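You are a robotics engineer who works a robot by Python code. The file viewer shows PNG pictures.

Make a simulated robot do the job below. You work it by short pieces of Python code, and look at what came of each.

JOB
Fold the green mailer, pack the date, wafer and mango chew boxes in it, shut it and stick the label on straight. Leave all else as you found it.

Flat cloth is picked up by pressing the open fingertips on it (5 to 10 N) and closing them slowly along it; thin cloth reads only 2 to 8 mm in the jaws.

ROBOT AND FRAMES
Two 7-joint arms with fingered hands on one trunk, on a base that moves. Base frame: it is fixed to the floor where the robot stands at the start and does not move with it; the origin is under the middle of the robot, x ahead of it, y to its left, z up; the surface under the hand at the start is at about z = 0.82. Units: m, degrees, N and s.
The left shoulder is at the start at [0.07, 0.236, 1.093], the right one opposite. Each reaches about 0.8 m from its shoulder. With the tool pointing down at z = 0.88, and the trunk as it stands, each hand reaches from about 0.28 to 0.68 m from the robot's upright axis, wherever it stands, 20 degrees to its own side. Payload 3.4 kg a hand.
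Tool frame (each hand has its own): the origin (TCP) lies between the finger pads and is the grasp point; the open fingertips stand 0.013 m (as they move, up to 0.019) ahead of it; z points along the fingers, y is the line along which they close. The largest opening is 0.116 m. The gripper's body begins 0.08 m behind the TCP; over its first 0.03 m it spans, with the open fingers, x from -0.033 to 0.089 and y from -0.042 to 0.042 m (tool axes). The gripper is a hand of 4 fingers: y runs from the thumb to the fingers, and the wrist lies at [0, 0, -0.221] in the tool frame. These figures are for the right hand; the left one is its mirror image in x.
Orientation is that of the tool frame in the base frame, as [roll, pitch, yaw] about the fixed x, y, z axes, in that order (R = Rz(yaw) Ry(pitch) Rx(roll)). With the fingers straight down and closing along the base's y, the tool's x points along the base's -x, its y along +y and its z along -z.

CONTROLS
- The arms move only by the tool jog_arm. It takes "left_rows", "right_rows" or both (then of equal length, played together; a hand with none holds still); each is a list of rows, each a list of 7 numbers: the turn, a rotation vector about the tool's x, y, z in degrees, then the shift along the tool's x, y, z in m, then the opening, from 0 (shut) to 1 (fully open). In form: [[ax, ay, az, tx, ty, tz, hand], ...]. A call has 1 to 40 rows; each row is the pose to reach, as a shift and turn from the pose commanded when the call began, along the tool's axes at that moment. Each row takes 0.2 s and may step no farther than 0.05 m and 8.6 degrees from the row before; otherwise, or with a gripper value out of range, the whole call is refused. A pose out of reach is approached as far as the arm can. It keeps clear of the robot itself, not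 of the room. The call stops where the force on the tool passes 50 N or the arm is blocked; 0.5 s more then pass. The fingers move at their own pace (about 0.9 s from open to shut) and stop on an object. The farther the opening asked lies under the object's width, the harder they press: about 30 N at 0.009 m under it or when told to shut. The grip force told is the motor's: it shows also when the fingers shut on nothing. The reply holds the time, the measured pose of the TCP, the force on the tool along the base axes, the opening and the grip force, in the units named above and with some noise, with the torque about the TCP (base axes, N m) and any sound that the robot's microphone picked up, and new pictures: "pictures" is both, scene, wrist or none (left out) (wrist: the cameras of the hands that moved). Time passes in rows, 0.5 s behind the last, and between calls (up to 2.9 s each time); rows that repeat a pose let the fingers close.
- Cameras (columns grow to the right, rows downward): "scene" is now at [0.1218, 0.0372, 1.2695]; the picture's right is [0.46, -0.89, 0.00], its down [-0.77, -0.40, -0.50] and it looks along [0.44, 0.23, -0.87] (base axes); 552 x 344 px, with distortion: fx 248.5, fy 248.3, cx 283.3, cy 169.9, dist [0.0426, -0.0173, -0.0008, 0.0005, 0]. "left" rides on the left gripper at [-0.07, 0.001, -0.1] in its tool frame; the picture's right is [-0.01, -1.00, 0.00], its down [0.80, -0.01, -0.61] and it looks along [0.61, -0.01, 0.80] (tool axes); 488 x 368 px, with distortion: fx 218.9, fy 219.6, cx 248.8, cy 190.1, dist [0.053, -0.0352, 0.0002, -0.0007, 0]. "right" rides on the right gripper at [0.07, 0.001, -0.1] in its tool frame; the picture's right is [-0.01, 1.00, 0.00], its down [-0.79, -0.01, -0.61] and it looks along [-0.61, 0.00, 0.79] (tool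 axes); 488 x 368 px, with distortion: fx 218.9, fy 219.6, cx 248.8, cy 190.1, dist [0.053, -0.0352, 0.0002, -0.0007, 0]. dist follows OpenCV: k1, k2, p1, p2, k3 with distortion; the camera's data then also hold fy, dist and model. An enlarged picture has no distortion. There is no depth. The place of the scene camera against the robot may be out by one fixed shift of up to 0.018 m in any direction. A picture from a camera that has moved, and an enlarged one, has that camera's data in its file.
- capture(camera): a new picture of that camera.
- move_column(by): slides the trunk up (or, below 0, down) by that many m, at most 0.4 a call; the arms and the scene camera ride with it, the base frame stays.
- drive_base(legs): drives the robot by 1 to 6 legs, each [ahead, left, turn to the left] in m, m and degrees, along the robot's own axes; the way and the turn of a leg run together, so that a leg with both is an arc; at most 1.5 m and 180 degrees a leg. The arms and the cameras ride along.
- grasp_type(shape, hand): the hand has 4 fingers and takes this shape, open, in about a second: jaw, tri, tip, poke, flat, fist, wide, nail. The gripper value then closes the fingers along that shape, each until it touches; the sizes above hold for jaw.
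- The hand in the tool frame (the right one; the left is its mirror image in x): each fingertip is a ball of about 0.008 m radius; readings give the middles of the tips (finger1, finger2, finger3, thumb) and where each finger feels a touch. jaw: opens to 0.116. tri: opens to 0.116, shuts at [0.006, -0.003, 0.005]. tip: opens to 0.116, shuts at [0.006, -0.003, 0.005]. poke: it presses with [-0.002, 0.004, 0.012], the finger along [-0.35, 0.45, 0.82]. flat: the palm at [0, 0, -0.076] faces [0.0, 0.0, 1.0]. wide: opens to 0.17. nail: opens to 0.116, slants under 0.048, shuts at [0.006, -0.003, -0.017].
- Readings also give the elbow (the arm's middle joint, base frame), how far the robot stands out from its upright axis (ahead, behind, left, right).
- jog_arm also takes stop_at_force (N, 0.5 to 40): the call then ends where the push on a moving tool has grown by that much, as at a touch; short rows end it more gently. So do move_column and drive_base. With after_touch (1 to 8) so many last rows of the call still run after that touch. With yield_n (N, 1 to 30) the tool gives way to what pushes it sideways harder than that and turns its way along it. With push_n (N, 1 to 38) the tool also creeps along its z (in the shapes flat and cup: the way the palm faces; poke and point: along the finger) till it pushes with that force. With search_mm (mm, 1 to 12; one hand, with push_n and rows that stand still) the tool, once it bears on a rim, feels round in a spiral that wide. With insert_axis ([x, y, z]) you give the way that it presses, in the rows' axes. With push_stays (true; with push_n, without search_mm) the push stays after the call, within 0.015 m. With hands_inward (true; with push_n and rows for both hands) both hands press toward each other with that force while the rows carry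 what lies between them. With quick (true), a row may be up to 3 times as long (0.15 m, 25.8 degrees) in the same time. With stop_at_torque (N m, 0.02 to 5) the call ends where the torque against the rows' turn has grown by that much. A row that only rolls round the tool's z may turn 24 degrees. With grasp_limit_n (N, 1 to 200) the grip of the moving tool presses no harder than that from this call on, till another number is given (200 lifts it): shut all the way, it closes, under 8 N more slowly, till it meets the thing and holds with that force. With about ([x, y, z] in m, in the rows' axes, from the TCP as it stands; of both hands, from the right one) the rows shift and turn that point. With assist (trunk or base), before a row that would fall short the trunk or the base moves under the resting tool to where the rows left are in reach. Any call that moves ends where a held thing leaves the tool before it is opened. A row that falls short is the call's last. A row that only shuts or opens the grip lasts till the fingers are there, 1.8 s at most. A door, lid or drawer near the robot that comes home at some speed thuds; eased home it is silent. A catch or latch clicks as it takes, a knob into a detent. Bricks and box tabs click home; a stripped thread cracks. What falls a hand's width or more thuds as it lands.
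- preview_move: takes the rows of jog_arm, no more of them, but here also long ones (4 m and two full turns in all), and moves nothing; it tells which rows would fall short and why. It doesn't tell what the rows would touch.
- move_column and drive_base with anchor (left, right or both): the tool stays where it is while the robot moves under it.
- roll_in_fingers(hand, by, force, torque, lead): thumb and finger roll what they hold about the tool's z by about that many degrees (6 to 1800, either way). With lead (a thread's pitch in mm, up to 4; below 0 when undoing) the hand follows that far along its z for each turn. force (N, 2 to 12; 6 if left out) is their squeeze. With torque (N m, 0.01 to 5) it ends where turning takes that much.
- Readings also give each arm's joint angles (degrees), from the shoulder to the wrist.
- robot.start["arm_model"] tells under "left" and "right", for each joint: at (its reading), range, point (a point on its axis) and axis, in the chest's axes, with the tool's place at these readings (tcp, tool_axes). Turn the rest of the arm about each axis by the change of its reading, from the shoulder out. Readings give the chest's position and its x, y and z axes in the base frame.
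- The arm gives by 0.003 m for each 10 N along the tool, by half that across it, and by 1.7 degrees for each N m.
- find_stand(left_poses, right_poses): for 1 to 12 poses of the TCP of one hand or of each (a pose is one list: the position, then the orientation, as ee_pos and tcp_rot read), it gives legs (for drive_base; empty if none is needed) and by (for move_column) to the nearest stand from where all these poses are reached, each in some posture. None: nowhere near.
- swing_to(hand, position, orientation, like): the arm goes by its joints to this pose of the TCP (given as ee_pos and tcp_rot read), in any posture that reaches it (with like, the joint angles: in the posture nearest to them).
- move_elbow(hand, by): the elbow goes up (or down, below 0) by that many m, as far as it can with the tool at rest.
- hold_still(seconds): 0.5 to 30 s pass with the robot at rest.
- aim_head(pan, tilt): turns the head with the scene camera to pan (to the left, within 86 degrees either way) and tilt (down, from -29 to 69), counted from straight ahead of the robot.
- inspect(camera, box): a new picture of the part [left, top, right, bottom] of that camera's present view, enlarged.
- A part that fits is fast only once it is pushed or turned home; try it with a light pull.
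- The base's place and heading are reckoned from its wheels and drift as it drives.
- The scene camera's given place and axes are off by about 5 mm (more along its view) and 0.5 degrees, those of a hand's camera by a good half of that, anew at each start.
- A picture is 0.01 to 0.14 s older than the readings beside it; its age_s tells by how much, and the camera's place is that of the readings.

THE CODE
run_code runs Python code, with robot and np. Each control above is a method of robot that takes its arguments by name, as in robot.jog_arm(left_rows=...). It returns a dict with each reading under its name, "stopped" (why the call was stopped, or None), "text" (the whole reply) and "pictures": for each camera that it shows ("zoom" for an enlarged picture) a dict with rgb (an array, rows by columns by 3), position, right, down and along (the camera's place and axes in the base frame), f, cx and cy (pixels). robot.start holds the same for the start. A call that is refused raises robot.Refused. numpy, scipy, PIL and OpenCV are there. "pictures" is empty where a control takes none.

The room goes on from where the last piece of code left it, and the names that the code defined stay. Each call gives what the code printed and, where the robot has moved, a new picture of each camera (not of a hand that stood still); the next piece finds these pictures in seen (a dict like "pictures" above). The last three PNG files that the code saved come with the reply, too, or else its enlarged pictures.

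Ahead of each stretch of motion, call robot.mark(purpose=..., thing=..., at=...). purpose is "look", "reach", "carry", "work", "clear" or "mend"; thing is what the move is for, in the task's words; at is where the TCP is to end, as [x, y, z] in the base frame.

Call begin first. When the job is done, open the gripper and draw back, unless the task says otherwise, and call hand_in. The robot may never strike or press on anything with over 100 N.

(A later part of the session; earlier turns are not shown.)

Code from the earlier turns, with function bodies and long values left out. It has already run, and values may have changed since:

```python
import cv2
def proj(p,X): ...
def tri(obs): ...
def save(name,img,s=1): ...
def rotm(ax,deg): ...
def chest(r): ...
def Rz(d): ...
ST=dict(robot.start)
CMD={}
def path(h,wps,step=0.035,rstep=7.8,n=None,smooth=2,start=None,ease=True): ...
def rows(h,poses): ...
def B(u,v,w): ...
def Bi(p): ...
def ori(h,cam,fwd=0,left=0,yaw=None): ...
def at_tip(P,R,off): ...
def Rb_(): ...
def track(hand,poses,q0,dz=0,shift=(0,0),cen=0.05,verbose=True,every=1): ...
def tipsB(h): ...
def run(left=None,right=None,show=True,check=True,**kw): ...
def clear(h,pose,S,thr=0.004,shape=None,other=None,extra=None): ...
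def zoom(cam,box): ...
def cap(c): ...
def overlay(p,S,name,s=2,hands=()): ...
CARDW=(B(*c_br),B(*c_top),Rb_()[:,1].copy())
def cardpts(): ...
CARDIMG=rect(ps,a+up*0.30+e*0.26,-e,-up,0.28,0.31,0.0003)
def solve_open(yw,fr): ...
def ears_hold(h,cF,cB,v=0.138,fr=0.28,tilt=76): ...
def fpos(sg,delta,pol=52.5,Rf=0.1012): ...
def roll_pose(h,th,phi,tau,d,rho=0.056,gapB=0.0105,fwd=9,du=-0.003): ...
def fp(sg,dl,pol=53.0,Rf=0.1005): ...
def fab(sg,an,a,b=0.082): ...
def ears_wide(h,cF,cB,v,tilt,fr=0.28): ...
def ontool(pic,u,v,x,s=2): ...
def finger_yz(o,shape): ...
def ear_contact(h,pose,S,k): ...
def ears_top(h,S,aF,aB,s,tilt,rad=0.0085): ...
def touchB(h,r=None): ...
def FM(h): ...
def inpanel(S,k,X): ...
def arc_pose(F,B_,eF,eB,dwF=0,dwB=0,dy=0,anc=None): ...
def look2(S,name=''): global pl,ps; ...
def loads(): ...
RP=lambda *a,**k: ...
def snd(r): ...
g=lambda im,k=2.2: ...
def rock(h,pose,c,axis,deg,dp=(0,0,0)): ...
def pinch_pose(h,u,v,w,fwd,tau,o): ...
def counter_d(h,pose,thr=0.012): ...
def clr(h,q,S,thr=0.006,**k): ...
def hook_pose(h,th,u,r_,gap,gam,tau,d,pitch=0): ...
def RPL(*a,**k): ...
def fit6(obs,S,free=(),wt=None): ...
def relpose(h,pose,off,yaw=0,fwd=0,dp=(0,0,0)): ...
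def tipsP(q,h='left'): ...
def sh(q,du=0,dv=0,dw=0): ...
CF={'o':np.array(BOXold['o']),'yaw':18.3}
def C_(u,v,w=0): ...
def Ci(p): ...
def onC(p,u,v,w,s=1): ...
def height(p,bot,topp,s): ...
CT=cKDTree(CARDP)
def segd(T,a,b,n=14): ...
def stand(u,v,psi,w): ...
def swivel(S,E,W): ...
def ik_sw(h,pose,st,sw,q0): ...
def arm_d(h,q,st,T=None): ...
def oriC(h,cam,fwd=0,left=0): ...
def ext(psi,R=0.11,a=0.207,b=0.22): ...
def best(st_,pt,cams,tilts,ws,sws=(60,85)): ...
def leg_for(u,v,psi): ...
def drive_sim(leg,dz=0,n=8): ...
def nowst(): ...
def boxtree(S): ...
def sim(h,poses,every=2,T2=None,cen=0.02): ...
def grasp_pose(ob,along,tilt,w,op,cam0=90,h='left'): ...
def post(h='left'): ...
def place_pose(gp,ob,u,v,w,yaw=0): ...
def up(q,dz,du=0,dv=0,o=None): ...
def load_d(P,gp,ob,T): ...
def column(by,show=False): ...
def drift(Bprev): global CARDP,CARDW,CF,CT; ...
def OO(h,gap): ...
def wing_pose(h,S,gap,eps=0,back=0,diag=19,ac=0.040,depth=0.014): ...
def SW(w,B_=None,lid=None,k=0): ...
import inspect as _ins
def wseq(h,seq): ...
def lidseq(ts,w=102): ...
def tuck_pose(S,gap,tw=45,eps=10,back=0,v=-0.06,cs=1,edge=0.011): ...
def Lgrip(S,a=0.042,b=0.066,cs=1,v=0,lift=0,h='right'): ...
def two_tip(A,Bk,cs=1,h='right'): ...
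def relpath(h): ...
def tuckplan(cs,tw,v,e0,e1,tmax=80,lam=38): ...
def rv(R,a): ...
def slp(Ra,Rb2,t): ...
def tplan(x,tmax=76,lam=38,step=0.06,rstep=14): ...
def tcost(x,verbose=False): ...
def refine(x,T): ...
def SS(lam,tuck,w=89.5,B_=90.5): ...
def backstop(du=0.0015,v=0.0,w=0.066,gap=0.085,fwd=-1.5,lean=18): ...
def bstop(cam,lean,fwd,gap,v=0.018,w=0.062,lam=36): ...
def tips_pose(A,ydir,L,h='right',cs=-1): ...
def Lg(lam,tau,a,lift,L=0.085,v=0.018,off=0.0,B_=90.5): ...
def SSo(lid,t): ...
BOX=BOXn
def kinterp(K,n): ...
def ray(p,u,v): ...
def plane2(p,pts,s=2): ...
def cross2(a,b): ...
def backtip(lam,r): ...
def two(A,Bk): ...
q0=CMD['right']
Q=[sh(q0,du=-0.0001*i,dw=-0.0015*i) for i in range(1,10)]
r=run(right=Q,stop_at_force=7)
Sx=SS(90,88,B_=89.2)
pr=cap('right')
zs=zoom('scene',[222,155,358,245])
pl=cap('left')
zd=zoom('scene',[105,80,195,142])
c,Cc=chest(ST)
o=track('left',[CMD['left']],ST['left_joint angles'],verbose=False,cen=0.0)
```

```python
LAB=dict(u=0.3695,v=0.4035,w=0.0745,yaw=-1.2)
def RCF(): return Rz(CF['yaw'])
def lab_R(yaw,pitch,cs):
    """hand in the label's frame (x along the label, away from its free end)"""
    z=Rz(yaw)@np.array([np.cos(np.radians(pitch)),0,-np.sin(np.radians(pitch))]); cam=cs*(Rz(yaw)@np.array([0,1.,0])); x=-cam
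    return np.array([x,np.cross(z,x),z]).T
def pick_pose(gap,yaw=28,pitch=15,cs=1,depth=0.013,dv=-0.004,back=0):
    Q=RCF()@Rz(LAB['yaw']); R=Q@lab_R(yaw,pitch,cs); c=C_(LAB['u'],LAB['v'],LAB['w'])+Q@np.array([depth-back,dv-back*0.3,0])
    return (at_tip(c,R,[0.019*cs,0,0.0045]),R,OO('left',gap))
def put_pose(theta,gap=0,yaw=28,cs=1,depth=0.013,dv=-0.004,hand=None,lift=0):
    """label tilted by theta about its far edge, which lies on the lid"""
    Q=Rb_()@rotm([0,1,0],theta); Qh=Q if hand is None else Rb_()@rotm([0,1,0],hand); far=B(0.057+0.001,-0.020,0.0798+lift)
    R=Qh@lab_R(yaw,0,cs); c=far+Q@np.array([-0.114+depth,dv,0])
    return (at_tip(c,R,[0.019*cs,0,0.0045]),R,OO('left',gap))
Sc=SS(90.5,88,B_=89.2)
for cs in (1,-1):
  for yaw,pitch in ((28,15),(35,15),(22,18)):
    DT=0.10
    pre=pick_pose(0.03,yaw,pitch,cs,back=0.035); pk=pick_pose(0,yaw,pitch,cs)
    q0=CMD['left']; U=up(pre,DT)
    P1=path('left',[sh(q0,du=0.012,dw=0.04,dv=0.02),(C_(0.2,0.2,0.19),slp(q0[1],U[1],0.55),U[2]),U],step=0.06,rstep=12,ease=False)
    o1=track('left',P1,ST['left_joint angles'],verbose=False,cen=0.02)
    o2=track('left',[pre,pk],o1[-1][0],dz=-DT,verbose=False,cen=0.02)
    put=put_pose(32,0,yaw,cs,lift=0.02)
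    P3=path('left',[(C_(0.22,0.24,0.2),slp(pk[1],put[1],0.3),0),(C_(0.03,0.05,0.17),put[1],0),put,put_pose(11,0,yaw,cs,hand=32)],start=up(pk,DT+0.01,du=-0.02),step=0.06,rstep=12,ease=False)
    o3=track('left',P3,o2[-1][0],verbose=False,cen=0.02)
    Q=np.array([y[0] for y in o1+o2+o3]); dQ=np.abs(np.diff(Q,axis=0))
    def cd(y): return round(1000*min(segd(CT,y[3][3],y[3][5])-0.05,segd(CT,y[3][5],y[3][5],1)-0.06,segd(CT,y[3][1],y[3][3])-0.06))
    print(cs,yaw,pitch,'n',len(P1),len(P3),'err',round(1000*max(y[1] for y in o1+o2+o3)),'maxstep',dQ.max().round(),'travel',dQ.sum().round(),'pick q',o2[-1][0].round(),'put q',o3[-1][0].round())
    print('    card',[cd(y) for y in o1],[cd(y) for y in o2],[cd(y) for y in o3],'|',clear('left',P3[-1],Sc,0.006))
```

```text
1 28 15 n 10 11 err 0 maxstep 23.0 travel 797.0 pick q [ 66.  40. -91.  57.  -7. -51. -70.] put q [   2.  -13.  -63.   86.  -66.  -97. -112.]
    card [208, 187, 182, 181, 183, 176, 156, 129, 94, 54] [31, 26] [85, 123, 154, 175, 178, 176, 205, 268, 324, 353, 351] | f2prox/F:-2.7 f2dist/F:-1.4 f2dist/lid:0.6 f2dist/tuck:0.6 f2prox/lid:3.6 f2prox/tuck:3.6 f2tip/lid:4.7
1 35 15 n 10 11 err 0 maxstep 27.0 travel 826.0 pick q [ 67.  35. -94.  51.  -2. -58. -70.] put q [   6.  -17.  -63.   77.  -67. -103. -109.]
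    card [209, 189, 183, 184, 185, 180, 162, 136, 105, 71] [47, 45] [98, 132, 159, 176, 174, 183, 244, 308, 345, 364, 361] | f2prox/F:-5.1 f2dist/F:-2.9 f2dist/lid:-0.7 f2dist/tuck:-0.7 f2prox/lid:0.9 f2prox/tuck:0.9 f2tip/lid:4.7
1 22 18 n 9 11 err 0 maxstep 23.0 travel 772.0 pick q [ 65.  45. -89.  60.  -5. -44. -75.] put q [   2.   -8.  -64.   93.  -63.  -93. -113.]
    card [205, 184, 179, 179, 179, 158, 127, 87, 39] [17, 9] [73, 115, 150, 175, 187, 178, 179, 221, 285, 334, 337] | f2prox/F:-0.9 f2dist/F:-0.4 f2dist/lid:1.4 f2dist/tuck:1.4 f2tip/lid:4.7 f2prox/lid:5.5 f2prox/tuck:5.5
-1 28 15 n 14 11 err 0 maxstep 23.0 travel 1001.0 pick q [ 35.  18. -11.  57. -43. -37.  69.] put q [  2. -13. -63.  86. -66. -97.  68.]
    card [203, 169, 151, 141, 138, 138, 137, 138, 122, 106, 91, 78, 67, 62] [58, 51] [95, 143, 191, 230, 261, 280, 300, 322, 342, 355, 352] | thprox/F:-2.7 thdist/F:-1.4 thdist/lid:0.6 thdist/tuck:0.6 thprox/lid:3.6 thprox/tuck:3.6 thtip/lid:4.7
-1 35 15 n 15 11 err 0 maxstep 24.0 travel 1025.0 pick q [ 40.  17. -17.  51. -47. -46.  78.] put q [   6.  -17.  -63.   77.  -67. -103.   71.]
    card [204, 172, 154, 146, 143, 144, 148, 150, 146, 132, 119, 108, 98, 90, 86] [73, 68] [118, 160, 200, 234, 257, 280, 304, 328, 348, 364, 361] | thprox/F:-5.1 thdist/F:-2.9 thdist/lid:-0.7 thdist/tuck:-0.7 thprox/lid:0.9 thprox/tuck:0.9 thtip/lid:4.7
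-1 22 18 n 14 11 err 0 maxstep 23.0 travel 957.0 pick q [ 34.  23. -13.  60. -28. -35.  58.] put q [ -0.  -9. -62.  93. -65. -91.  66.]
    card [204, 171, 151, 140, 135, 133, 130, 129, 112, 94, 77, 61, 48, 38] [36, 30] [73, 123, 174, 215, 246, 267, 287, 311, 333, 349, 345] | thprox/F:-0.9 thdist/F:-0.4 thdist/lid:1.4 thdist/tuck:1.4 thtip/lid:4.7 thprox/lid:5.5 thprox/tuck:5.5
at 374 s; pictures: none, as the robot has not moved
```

```python
YW,PT_,DT=32,15,0.10
pre=pick_pose(0.03,YW,PT_,1,back=0.035); U=up(pre,DT); q0=CMD['left']
PL=path('left',[sh(q0,du=0.010,dw=0.015,dv=0.004),sh(q0,du=0.02,dw=0.06,dv=0.04),(C_(0.22,0.21,0.185),slp(q0[1],U[1],0.55),U[2]),U],step=0.04,rstep=8)
qr=CMD['right']; Rw=ori('right',-90,fwd=4)
PR=path('right',[sh(qr,dw=0.008),sh(qr,dw=0.05,du=0.005),(B(0.0,-0.10,0.175),Rw,0.3),(B(0.02,-0.19,0.19),Rw,0.1)],step=0.03,n=len(PL))
print(len(PL),robot.preview_move(left_rows=rows('left',PL),right_rows=rows('right',PR))['text'].split('\n')[0])
print([clear('left',q,Sc,0.005) for q in PL[:6]]); print([Bi(q[0])[2].round(4) for q in PR[:5]])
o=sim('left',PL,3)
o2=track('left',[pre],o[-1][0],dz=-DT,verbose=False,cen=0.02); print(cd(o2[0]))
```

```text
15 every row is in reach
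['', '', '', '', '', '']
[np.float64(0.0986), np.float64(0.1164), np.float64(0.136), np.float64(0.1457), np.float64(0.151)]
0 [ 0.164 -0.011  0.082] [65, 4, -70, 39, 78, -72, -97] e 0 sw 64 card [228, 231, 308, 308] 
3 [0.19  0.068 0.141] [70, 20, -74, 63, 73, -78, -88] e 0 sw 72 card [188, 188, 273, 266] 
6 [0.209 0.156 0.168] [75, 33, -84, 84, 57, -80, -79] e 0 sw 83 card [187, 179, 252, 203] 
9 [0.244 0.25  0.183] [77, 42, -92, 92, 36, -79, -76] e 0 sw 90 card [200, 163, 203, 129] 
12 [0.304 0.353 0.178] [71, 46, -95, 81, 10, -70, -73] e 0 sw 95 card [202, 103, 118, 56] 
14 [0.334 0.404 0.176] [67, 44, -95, 69, -4, -63, -69] e 0 sw 97 card [195, 63, 76, 59] 
40
at 374 s; pictures: scene
```

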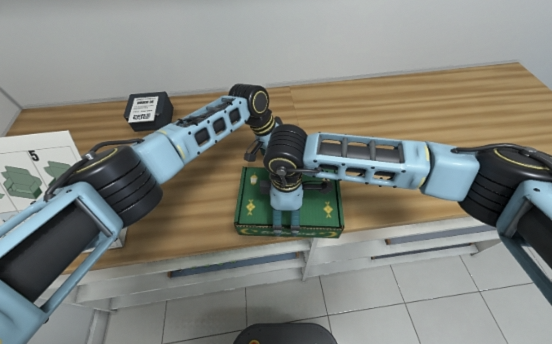

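```python
robot.mark(purpose='clear',thing='green mailer',at=PR[-1][0].tolist())
r=run([sh(q0,du=0.001),sh(q0,du=0.004,dw=0.003),sh(q0,du=0.008,dw=0.009),sh(q0,du=0.010,dw=0.015,dv=0.004)],[sh(qr,dw=0.002),sh(qr,dw=0.006),sh(qr,dw=0.014),sh(qr,dw=0.024)]); snd(r)
zs=zoom('scene',[222,155,358,245]); save('zs.png',g(zs['rgb']),2); pr=cap('right'); overlay(pr,Sc,'r.png')
```

```text
t=375.4 stopped=None
 left: p=[0.486, 0.0369, 0.901] rpy=[163.3, -11.2, -26.6] F=[0.5, -0.4, 0.3] M=[0.0, 0.0, 0.0] open=0.0121 grip=0.1 q=[64.6, 3.5, -69.5, 40.2, 77.3, -71.7, -96.7] elb=[0.1888, 0.2187, 1.1664]
 right: p=[0.3042, 0.0008, 0.9355] rpy=[178.0, 0.0, -83.1] F=[-0.6, -1.0, 0.0] M=[-0.04, -0.01, 0.0] open=0.0827 grip=0.0 q=[66.5, 19.2, -85.8, 98.3, -110.6, 89.7, 80.0] elb=[0.2655, -0.3039, 1.1705]
 left joints allow a turn about the tool's z of: [70.0, -270.0]
 right joints allow a turn about the tool's z of: [110.0, -250.0]
  err left [ 1.2 -3.2 -0.5] 0.3
  err right [ 1.5 -0.1 -0.6] 1.1
SOUND: []
at 375 s; pictures: scene, right, left, zs.png, r.png
```

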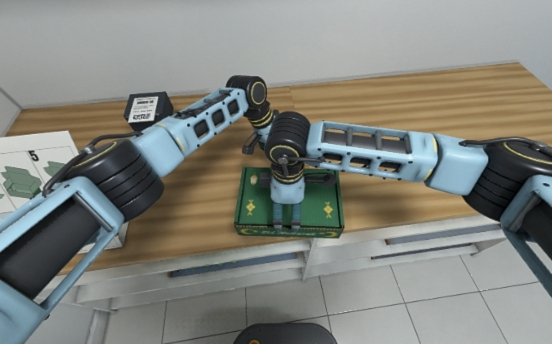

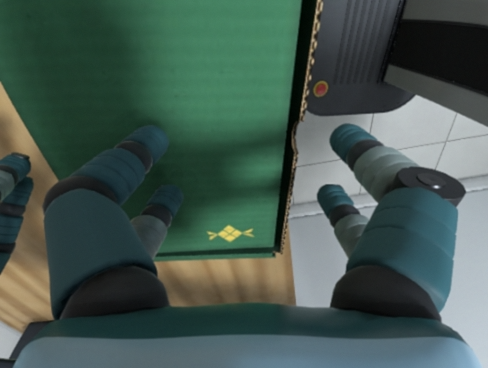

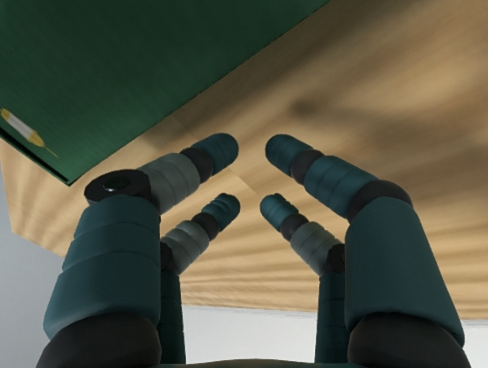

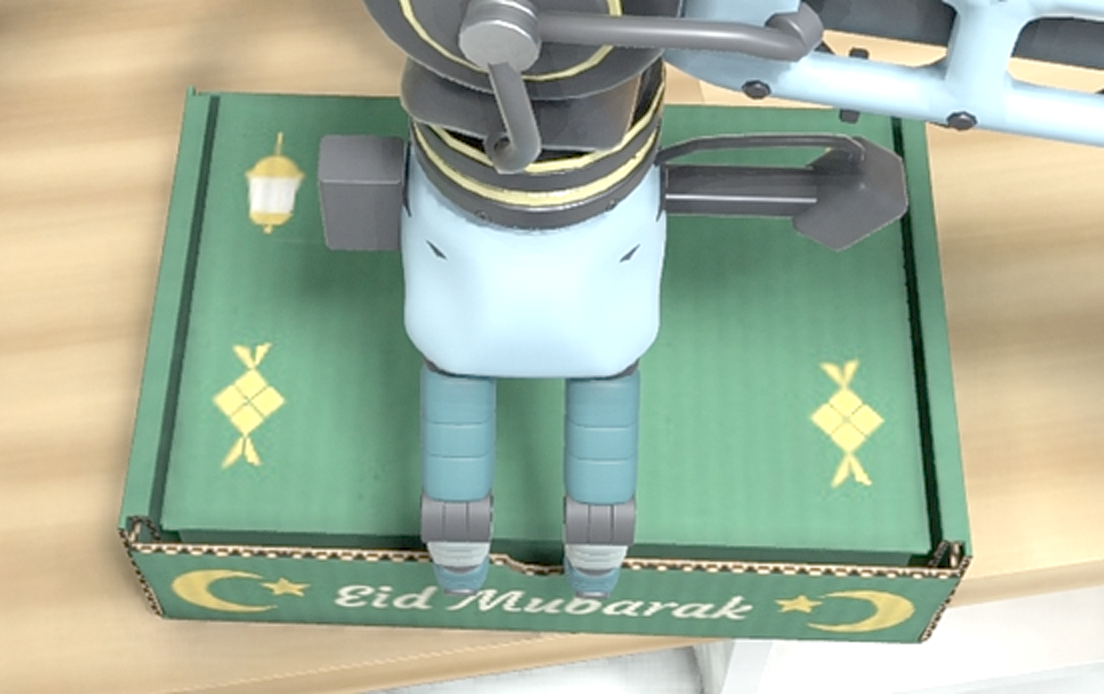

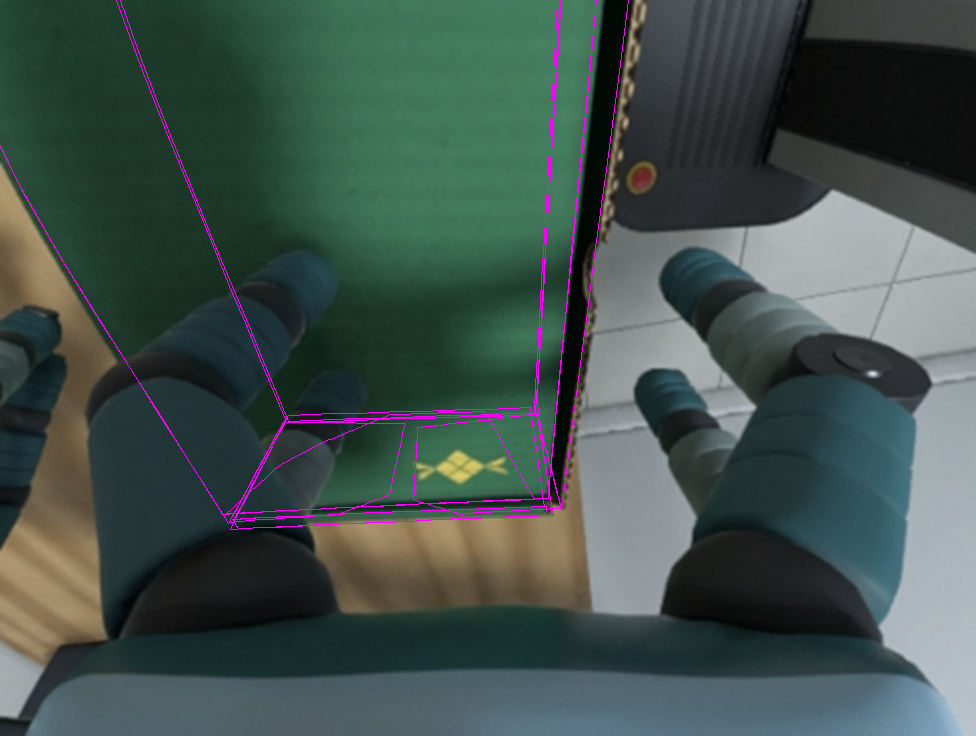

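```python
PL=path('left',[sh(q0,du=0.02,dw=0.06,dv=0.04),(C_(0.22,0.21,0.185),slp(q0[1],U[1],0.55),U[2]),U],step=0.04,rstep=8)
PR=path('right',[sh(qr,dw=0.05,du=0.012,dv=-0.02),(B(0.0,-0.10,0.175),Rw,0.3),(B(0.02,-0.19,0.19),Rw,0.1)],step=0.03,n=len(PL))
robot.mark(purpose='reach',thing='label',at=pick_pose(0,YW,PT_,1)[0].tolist())
r=run(PL,PR); snd(r)
o=track('left',[U],ST['left_joint angles'],verbose=False,cen=0.0); print('now',cd(o[0]),Ci(o[0][3][3]).round(3),Ci(o[0][3][5]).round(3))
o2=track('left',[pre,pick_pose(0,YW,PT_,1)],ST['left_joint angles'],dz=-DT,verbose=False,cen=0.0); print([cd(y) for y in o2],o2[-1][0].round())
pl=cap('left'); save('l.png',pl['rgb'],2); PL1=pl
zs=zoom('scene',[222,155,358,245]); save('zs.png',g(zs['rgb']),2); ZB=zs
zd=zoom('scene',[105,80,195,142]); save('zd.png',zd['rgb'],2)
```

```text
t=379.7 stopped=None
 left: p=[0.5225, 0.4842, 0.9964] rpy=[-105.0, 0.1, -41.9] F=[0.3, -0.7, -0.3] M=[-0.02, -0.01, 0.02] open=0.0293 grip=0.0 q=[69.3, 44.5, -98.8, 70.5, -2.6, -64.2, -67.1] elb=[0.1116, 0.3876, 1.1964]
 right: p=[0.4034, -0.1887, 1.0065] rpy=[-177.3, 0.8, -83.0] F=[0.7, -0.4, -0.3] M=[-0.01, -0.02, 0.01] open=0.0117 grip=0.1 q=[71.5, 52.7, -76.3, 107.5, -102.9, 89.9, 54.8] elb=[0.2232, -0.4458, 1.225]
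 left joints allow a turn about the tool's z of: [130.0, -310.0]
 right joints allow a turn about the tool's z of: [120.0, -220.0]
  err left [ 1.7 -3.3  0.7] 0.4
  err right [ 3.6 -2.5 -3.5] 1.5
SOUND: []
now 64 [-0.083  0.431  0.374] [0.15  0.294 0.233]
[41, 38] [ 69.  37. -98.  54.  -1. -55. -68.]
at 380 s; pictures: scene, right, left, l.png, zs.png, zd.png
```

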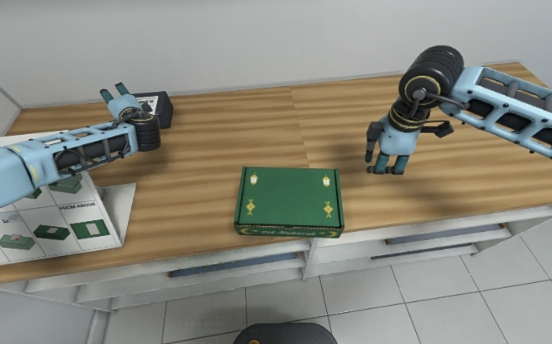

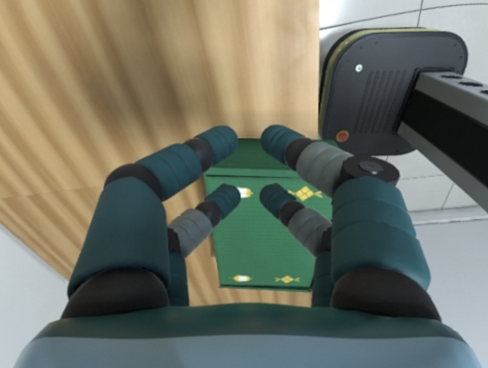

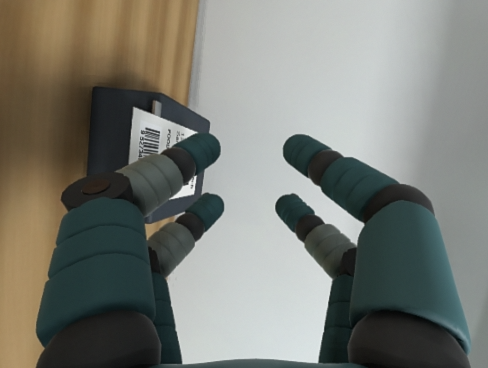

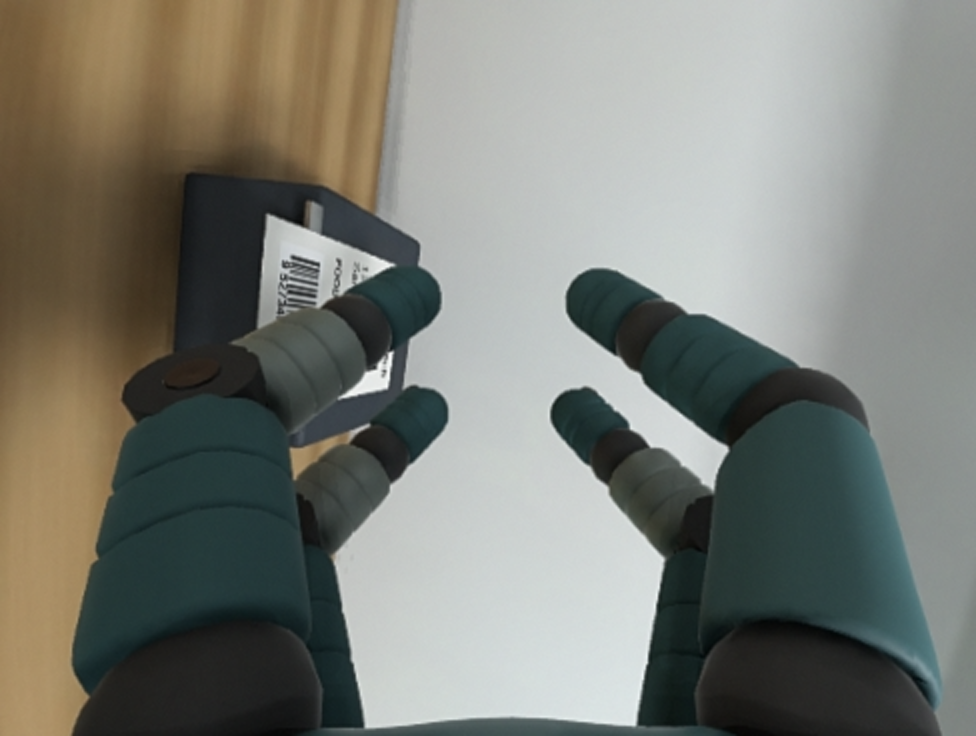

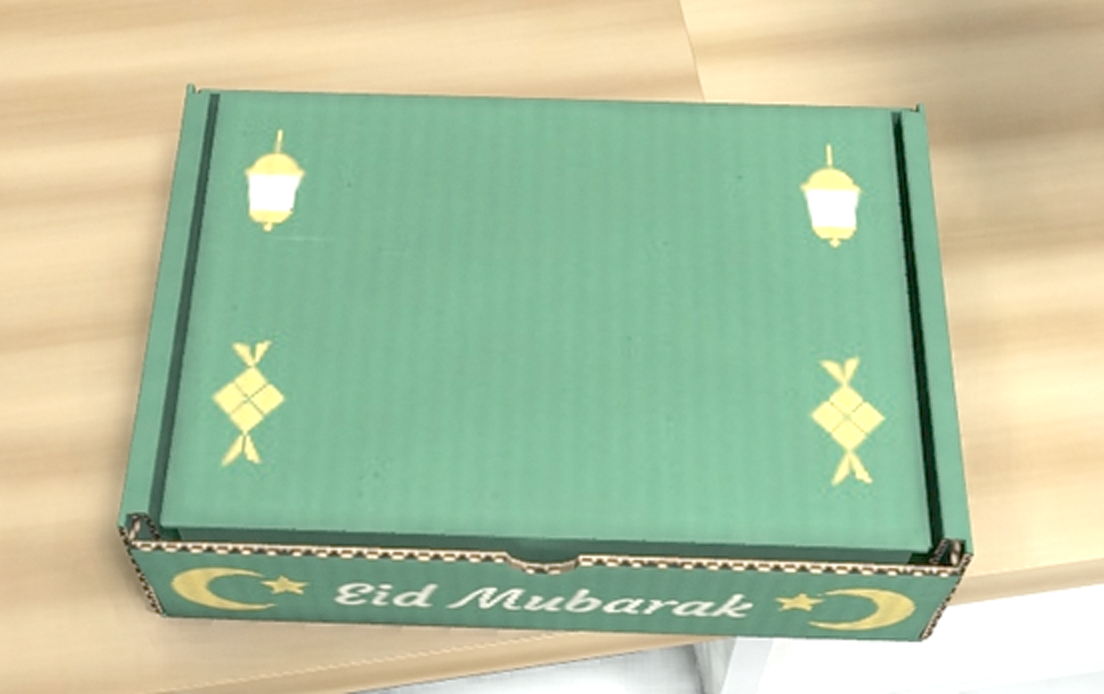

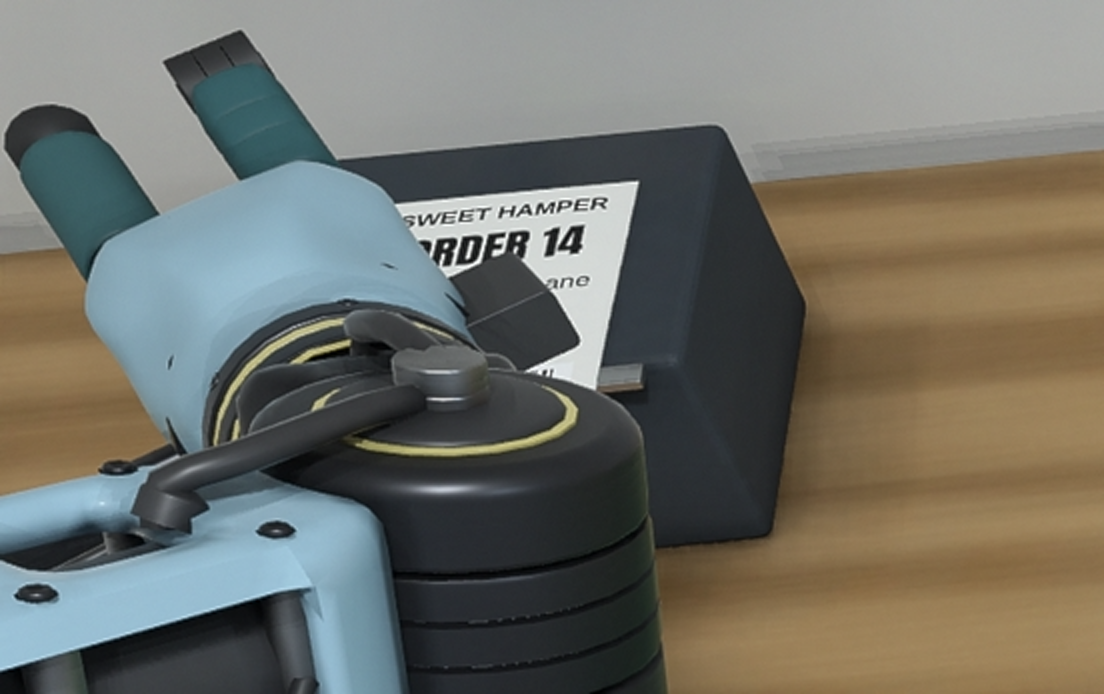

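```python
def labcorners(L=None):
    L=L or LAB; Q=RCF()@Rz(L['yaw']); c=C_(L['u'],L['v'],L['w']); return np.array([c+Q@np.array(x) for x in ((0,0.038,0),(0,-0.038,0),(0.1145,-0.038,0),(0.1145,0.038,0))])
def draw(p,pts,name,s=2,img=None,closed=True):
    im=cv2.resize(np.asarray(p['rgb']).astype(np.uint8),None,fx=s,fy=s,interpolation=cv2.INTER_CUBIC) if img is None else img
    for P_ in pts:
        uv=((proj(p,P_)+0.5)*s-0.5).round().astype(np.int32); cv2.polylines(im,[uv],closed,(255,0,255),1)
    save(name,im); return im
print((proj(pl,labcorners())+0.5)*2-0.5)
print(onC(pl,267,214,0.0745,2),onC(pl,388,389,0.0745,2),onC(pl,187,174,0,2))
ps=cap('scene'); a,b,e=CARDW; print(Ci(a),Ci(b))
draw(ps,[np.array([a,b,b+0.2*e,a+0.2*e])],'s.png'); draw(pl,[labcorners()],'l.png')
print(CT.data.shape,[Ci(CT.data[i]).round(3) for i in (CT.data[:,2].argmax(),)])
```

```text
[[271.2546 216.8582]
 [254.4494 412.6585]
 [387.6553 386.7919]
 [401.6529 269.2636]]
[0.3681 0.442  0.0745] [0.4841 0.3616 0.0745] [0.4028 0.4624 0.    ]
[-0.0066  0.4305  0.005 ] [0.1502 0.4293 0.264 ]
(2080, 3) [array([0.15 , 0.429, 0.264])]
at 380 s; pictures: s.png, l.png
```

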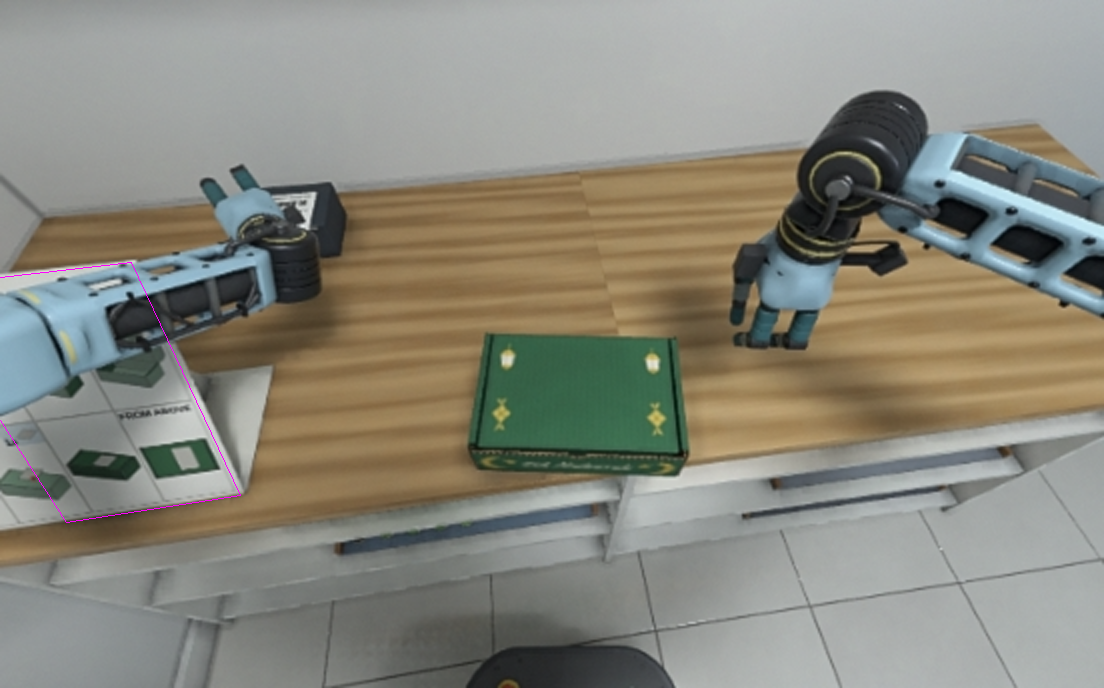

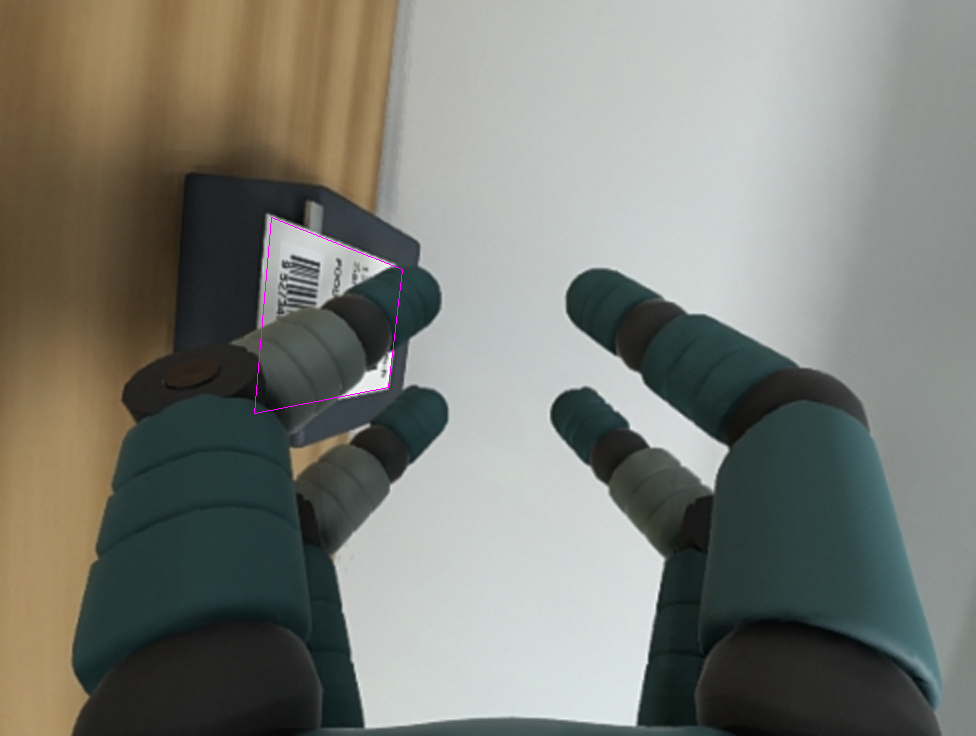

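```python
r=column(-DT); snd(r); print(FM('left'),r.get('left_touch'))
pl=cap('left'); PL2=pl; draw(pl,[labcorners()],'l.png'); zl=zoom('left',[170,60,330,260]); draw(zl,[labcorners()],'zl.png'); ps=cap('scene'); draw(ps,[np.array([a,b,b+0.2*e,a+0.2*e]),labcorners()],'s.png')
print([Ci(B(*t)).round(4).tolist() for t in tipsB('left')])
```

```text
column None [('left', [1.4, -3.9, 0.5]), ('right', [3.4, -0.6, -2.7])]
SOUND: []
(array([-0.1,  0.6,  0.2]), array([-0.  , -0.04,  0.  ])) None
[[0.3238, 0.4153, 0.0534], [0.3416, 0.3817, 0.0533], [0.3527, 0.3875, 0.0968], [0.3344, 0.4206, 0.0976]]
at 382 s; pictures: scene, right, left, l.png, zl.png, s.png
```

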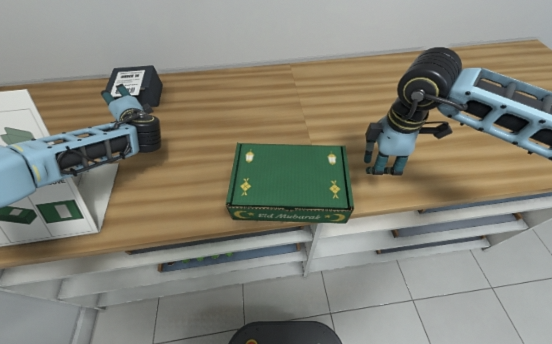

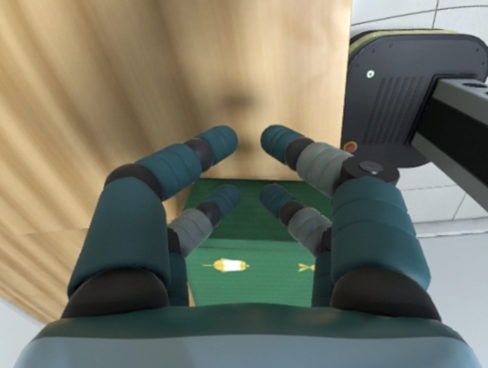

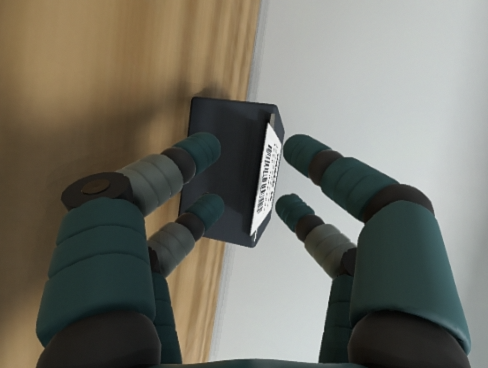

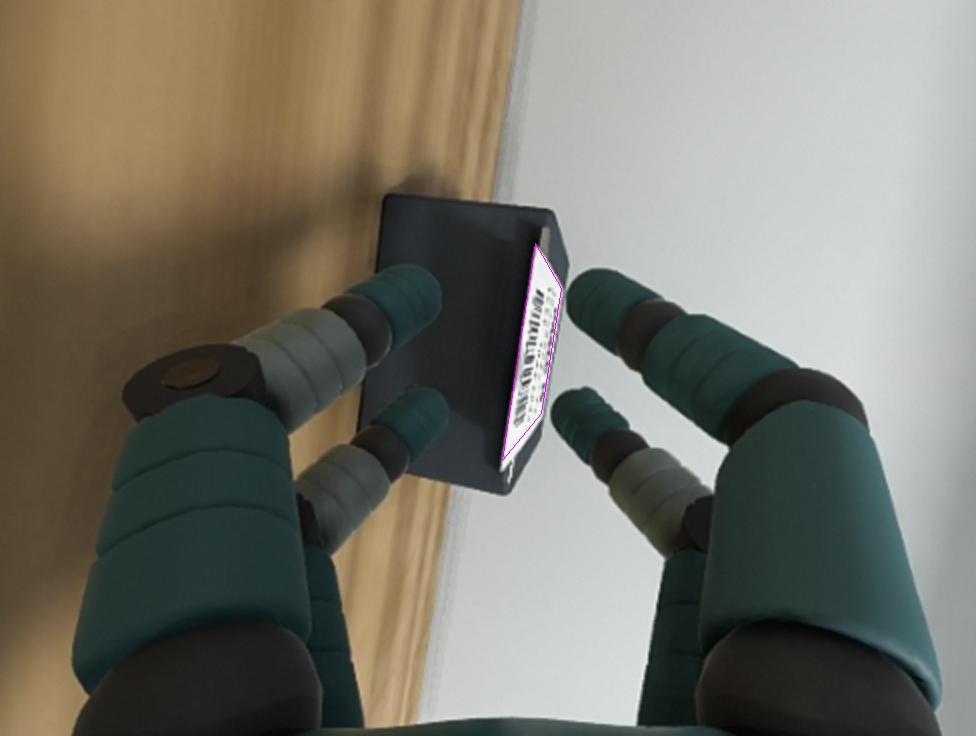

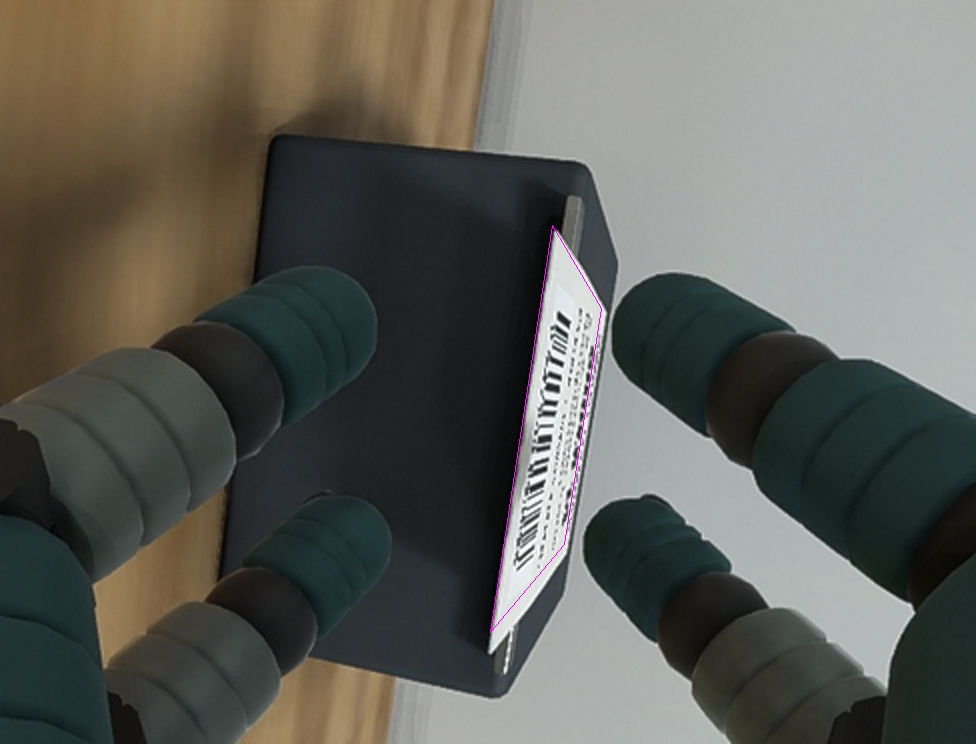

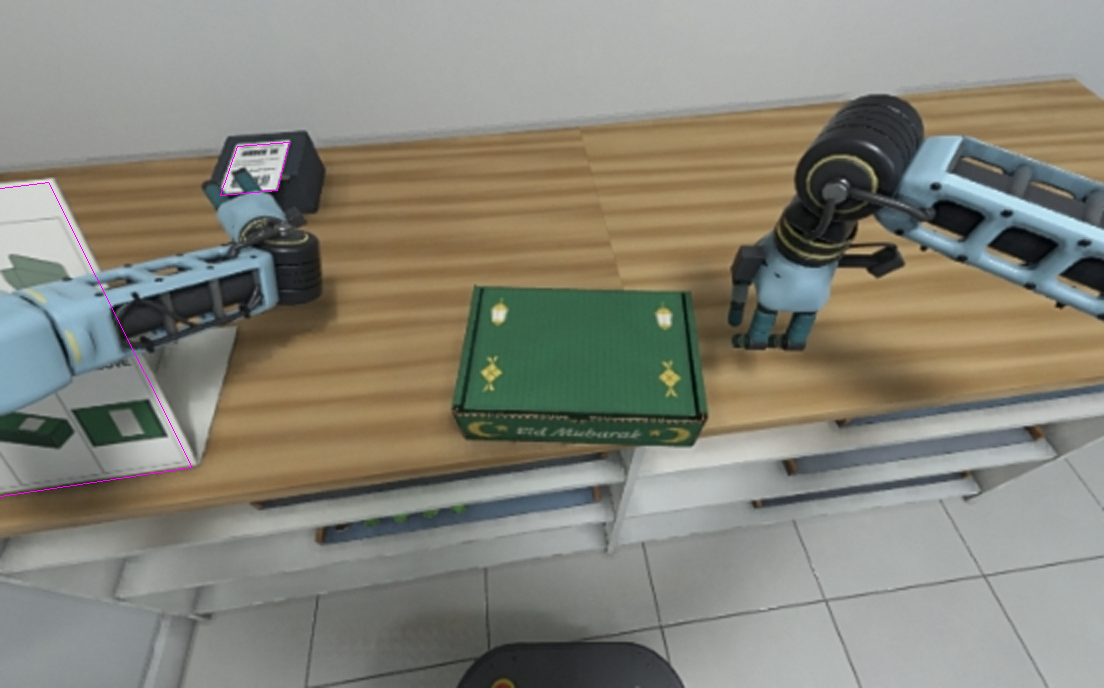

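```python
px=lambda x,y,s=2:((x+0.5)/s-0.5,(y+0.5)/s-0.5)
X1,e1_=tri([(PL1,*px(267,214)),(zl,*px(553,226))]); X2,e2_=tri([(PL1,*px(388,389)),(zl,*px(569,553))])
print(Ci(X1).round(4),e1_,Ci(X2).round(4),e2_)
zs2=zoom('scene',[95,55,175,115]); save('zd.png',zs2['rgb'],2); ZD2=zs2
X3,e3_=tri([(PL1,*px(306,201)),(zl,*px(567,197))]); print('bar left front',Ci(X3).round(4),e3_)
```

```text
[0.3674 0.4413 0.0752] [0.0005 0.0005] [0.4786 0.3621 0.0771] [0.0006 0.0006]
bar left front [0.3914 0.4522 0.0731] [0.001 0.001]
at 382 s; pictures: zd.png
```

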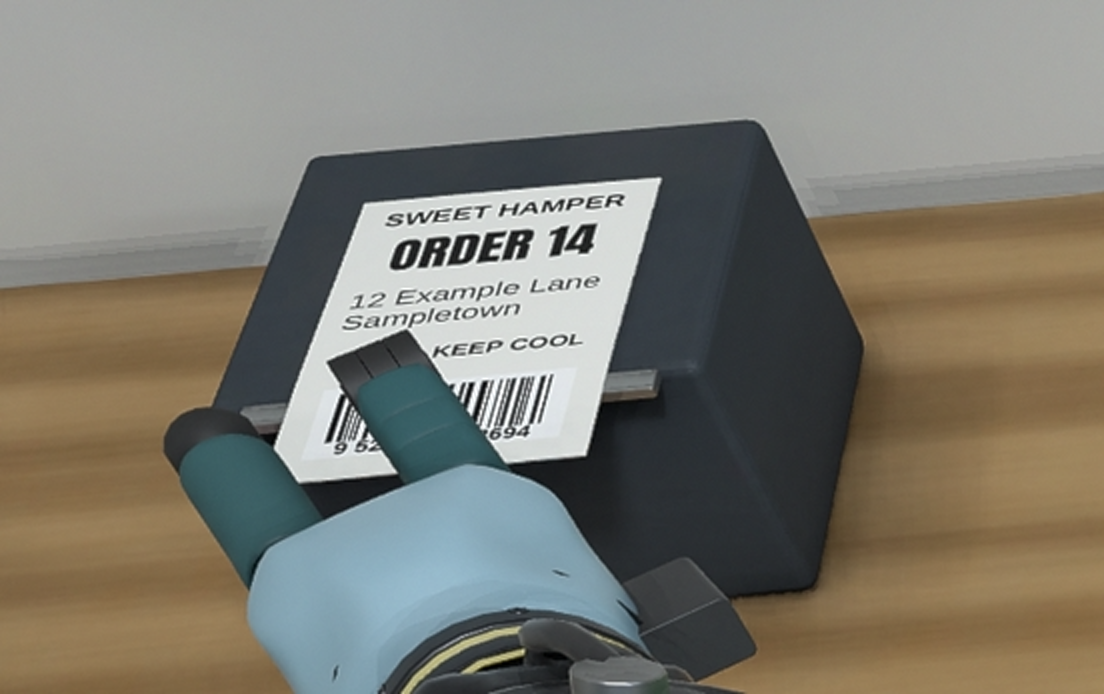

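```python
LAB=dict(u=0.3666,v=0.4025,w=0.0752,yaw=-1.2)
pk=pick_pose(0.012,YW,PT_,1,depth=0.013,dv=0.002)
P=path('left',[pk],step=0.012,n=4)+[(pk[0],pk[1],0.0)]*2
r=run(left=P,grasp_limit_n=10); snd(r); print(FM('left'),r.get('left_touch'))
print([None if t is None else Ci(B(*t)).round(4).tolist() for t in touchB('left')]); print([Ci(B(*t)).round(4).tolist() for t in tipsB('left')])
zl=zoom('left',[150,60,350,280]); draw(zl,[labcorners()],'zl.png'); zs2=zoom('scene',[95,55,175,115]); draw(zs2,[labcorners()],'zd.png')
```

```text
t=384.0 stopped=None
 left: p=[0.5485, 0.5087, 0.8973] rpy=[-105.0, 0.1, -41.9] F=[0.1, -0.6, 0.3] M=[0.02, -0.03, -0.01] open=0.0002 grip=10.1 q=[69.7, 38.6, -99.1, 56.1, -1.5, -55.7, -67.3] elb=[0.1284, 0.3701, 1.0931]
 right: p=[0.4024, -0.1867, 0.9047] rpy=[-177.3, 0.8, -83.0] F=[-0.9, 0.3, 0.3] M=[0.03, 0.04, 0.02] open=0.0117 grip=0.2 q=[71.5, 52.5, -76.8, 107.2, -103.1, 89.3, 54.9] elb=[0.2189, -0.4458, 1.1257]
 left_mean force: [0.27, 0.21, 0.66]
 left_touch: [None, [0.0199, 0.0006, 0.0031], [0.0188, -0.0005, 0.0053], None]
 right_mean force: [0.02, -0.03, -0.31]
 left joints allow a turn about the tool's z of: [120.0, -290.0]
  err left [ 1.3 -2.7  0.9] 0.4
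SOUND: []
(array([ 0. , -0.6,  0.3]), array([ 0.02, -0.03, -0.01])) [None, [0.0199, 0.0006, 0.0031], [0.0188, -0.0005, 0.0053], None]
[None, [0.3791, 0.3996, 0.0759], [0.3807, 0.4018, 0.0764], None]
[[0.3583, 0.4324, 0.0708], [0.3778, 0.3994, 0.0706], [0.381, 0.401, 0.0824], [0.3611, 0.4343, 0.0808]]
at 384 s; pictures: scene, left, zl.png, zd.png
```

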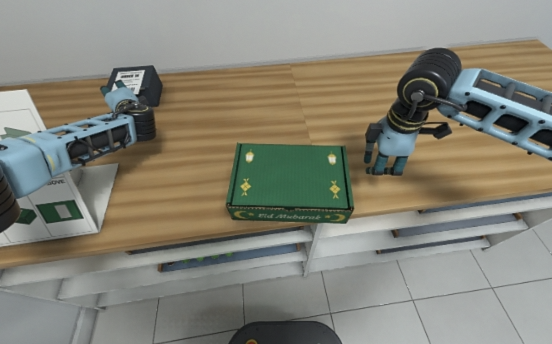

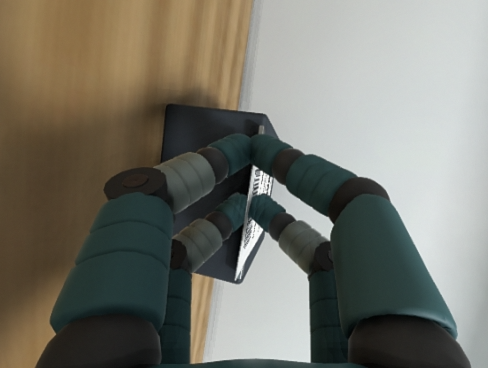

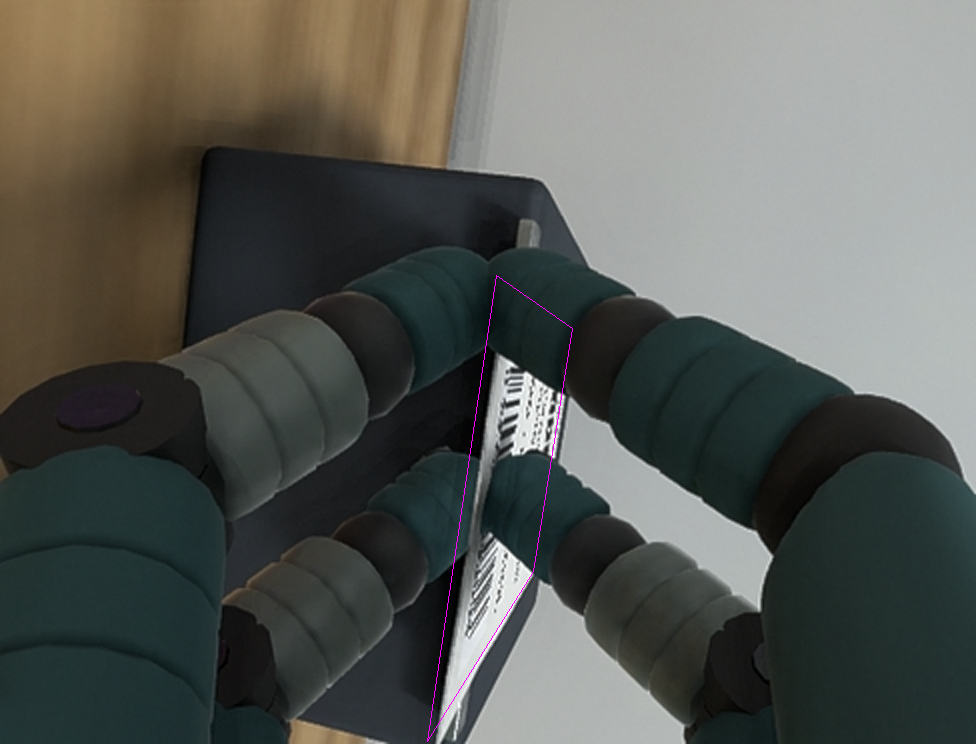

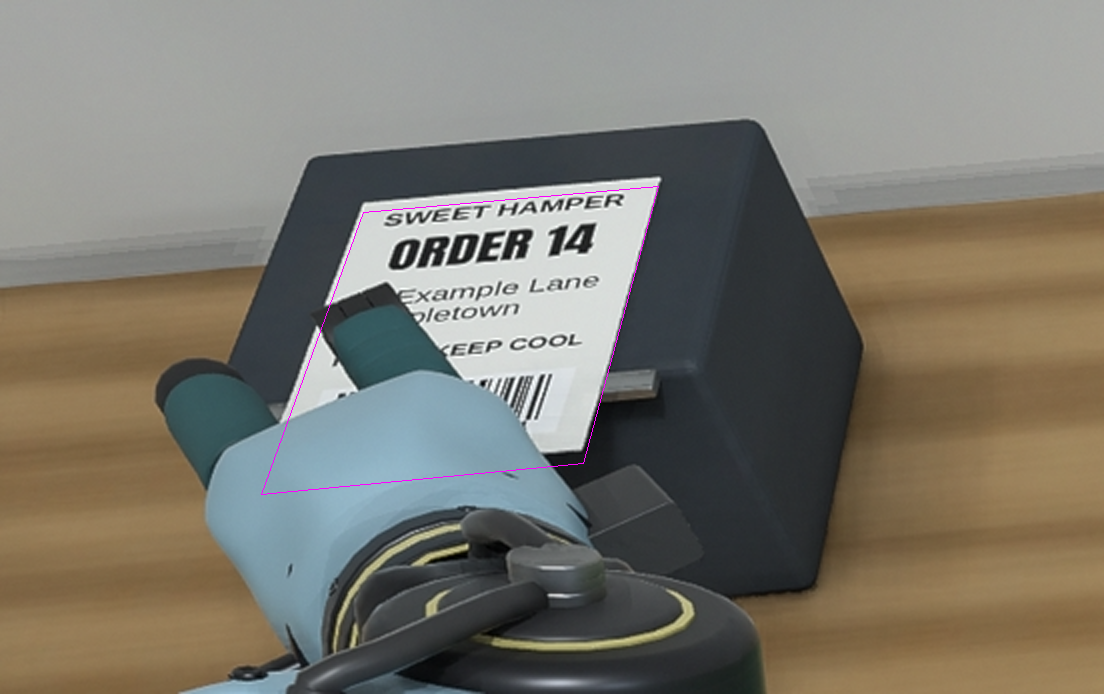

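```python
q1=CMD['left']
P=[up(q1,0.004*i,du=-0.0008*i) for i in range(1,8)]
robot.mark(purpose='work',thing='peel the label off its dispenser',at=P[-1][0].tolist())
r=run(left=P,stop_at_force=5); snd(r); print(FM('left'),r.get('left_touch'))
zl=zoom('left',[120,60,350,300]); save('zl.png',zl['rgb'],2); zs2=zoom('scene',[95,50,175,110]); save('zd.png',zs2['rgb'],2)
```

```text
t=386.0 stopped=None
 left: p=[0.5433, 0.5083, 0.9253] rpy=[-105.0, 0.1, -41.9] F=[-0.5, -0.2, 0.4] M=[0.01, -0.01, -0.02] open=0.0002 grip=10.1 q=[72.2, 43.1, -98.2, 64.1, 0.2, -58.8, -70.8] elb=[0.1221, 0.3892, 1.1084]
 right: p=[0.4022, -0.1867, 0.9047] rpy=[-177.3, 0.8, -83.0] F=[0.0, -0.1, 0.3] M=[0.01, 0.0, -0.01] open=0.0117 grip=0.1 q=[71.5, 52.5, -76.8, 107.2, -103.1, 89.3, 54.9] elb=[0.2236, -0.4478, 1.1259]
 left_touch: [None, [0.0193, 0.0004, 0.0044], [0.0191, 0.0001, 0.0044], None]
 left joints allow a turn about the tool's z of: [120.0, -330.0]
  err left [ 1.5 -1.4  0.9] 0.4
SOUND: []
(array([-0.5, -0.1,  0.4]), array([ 0.01, -0.01, -0.02])) [None, [0.0193, 0.0004, 0.0044], [0.0191, 0.0001, 0.0044], None]
at 386 s; pictures: scene, left, zl.png, zd.png
```

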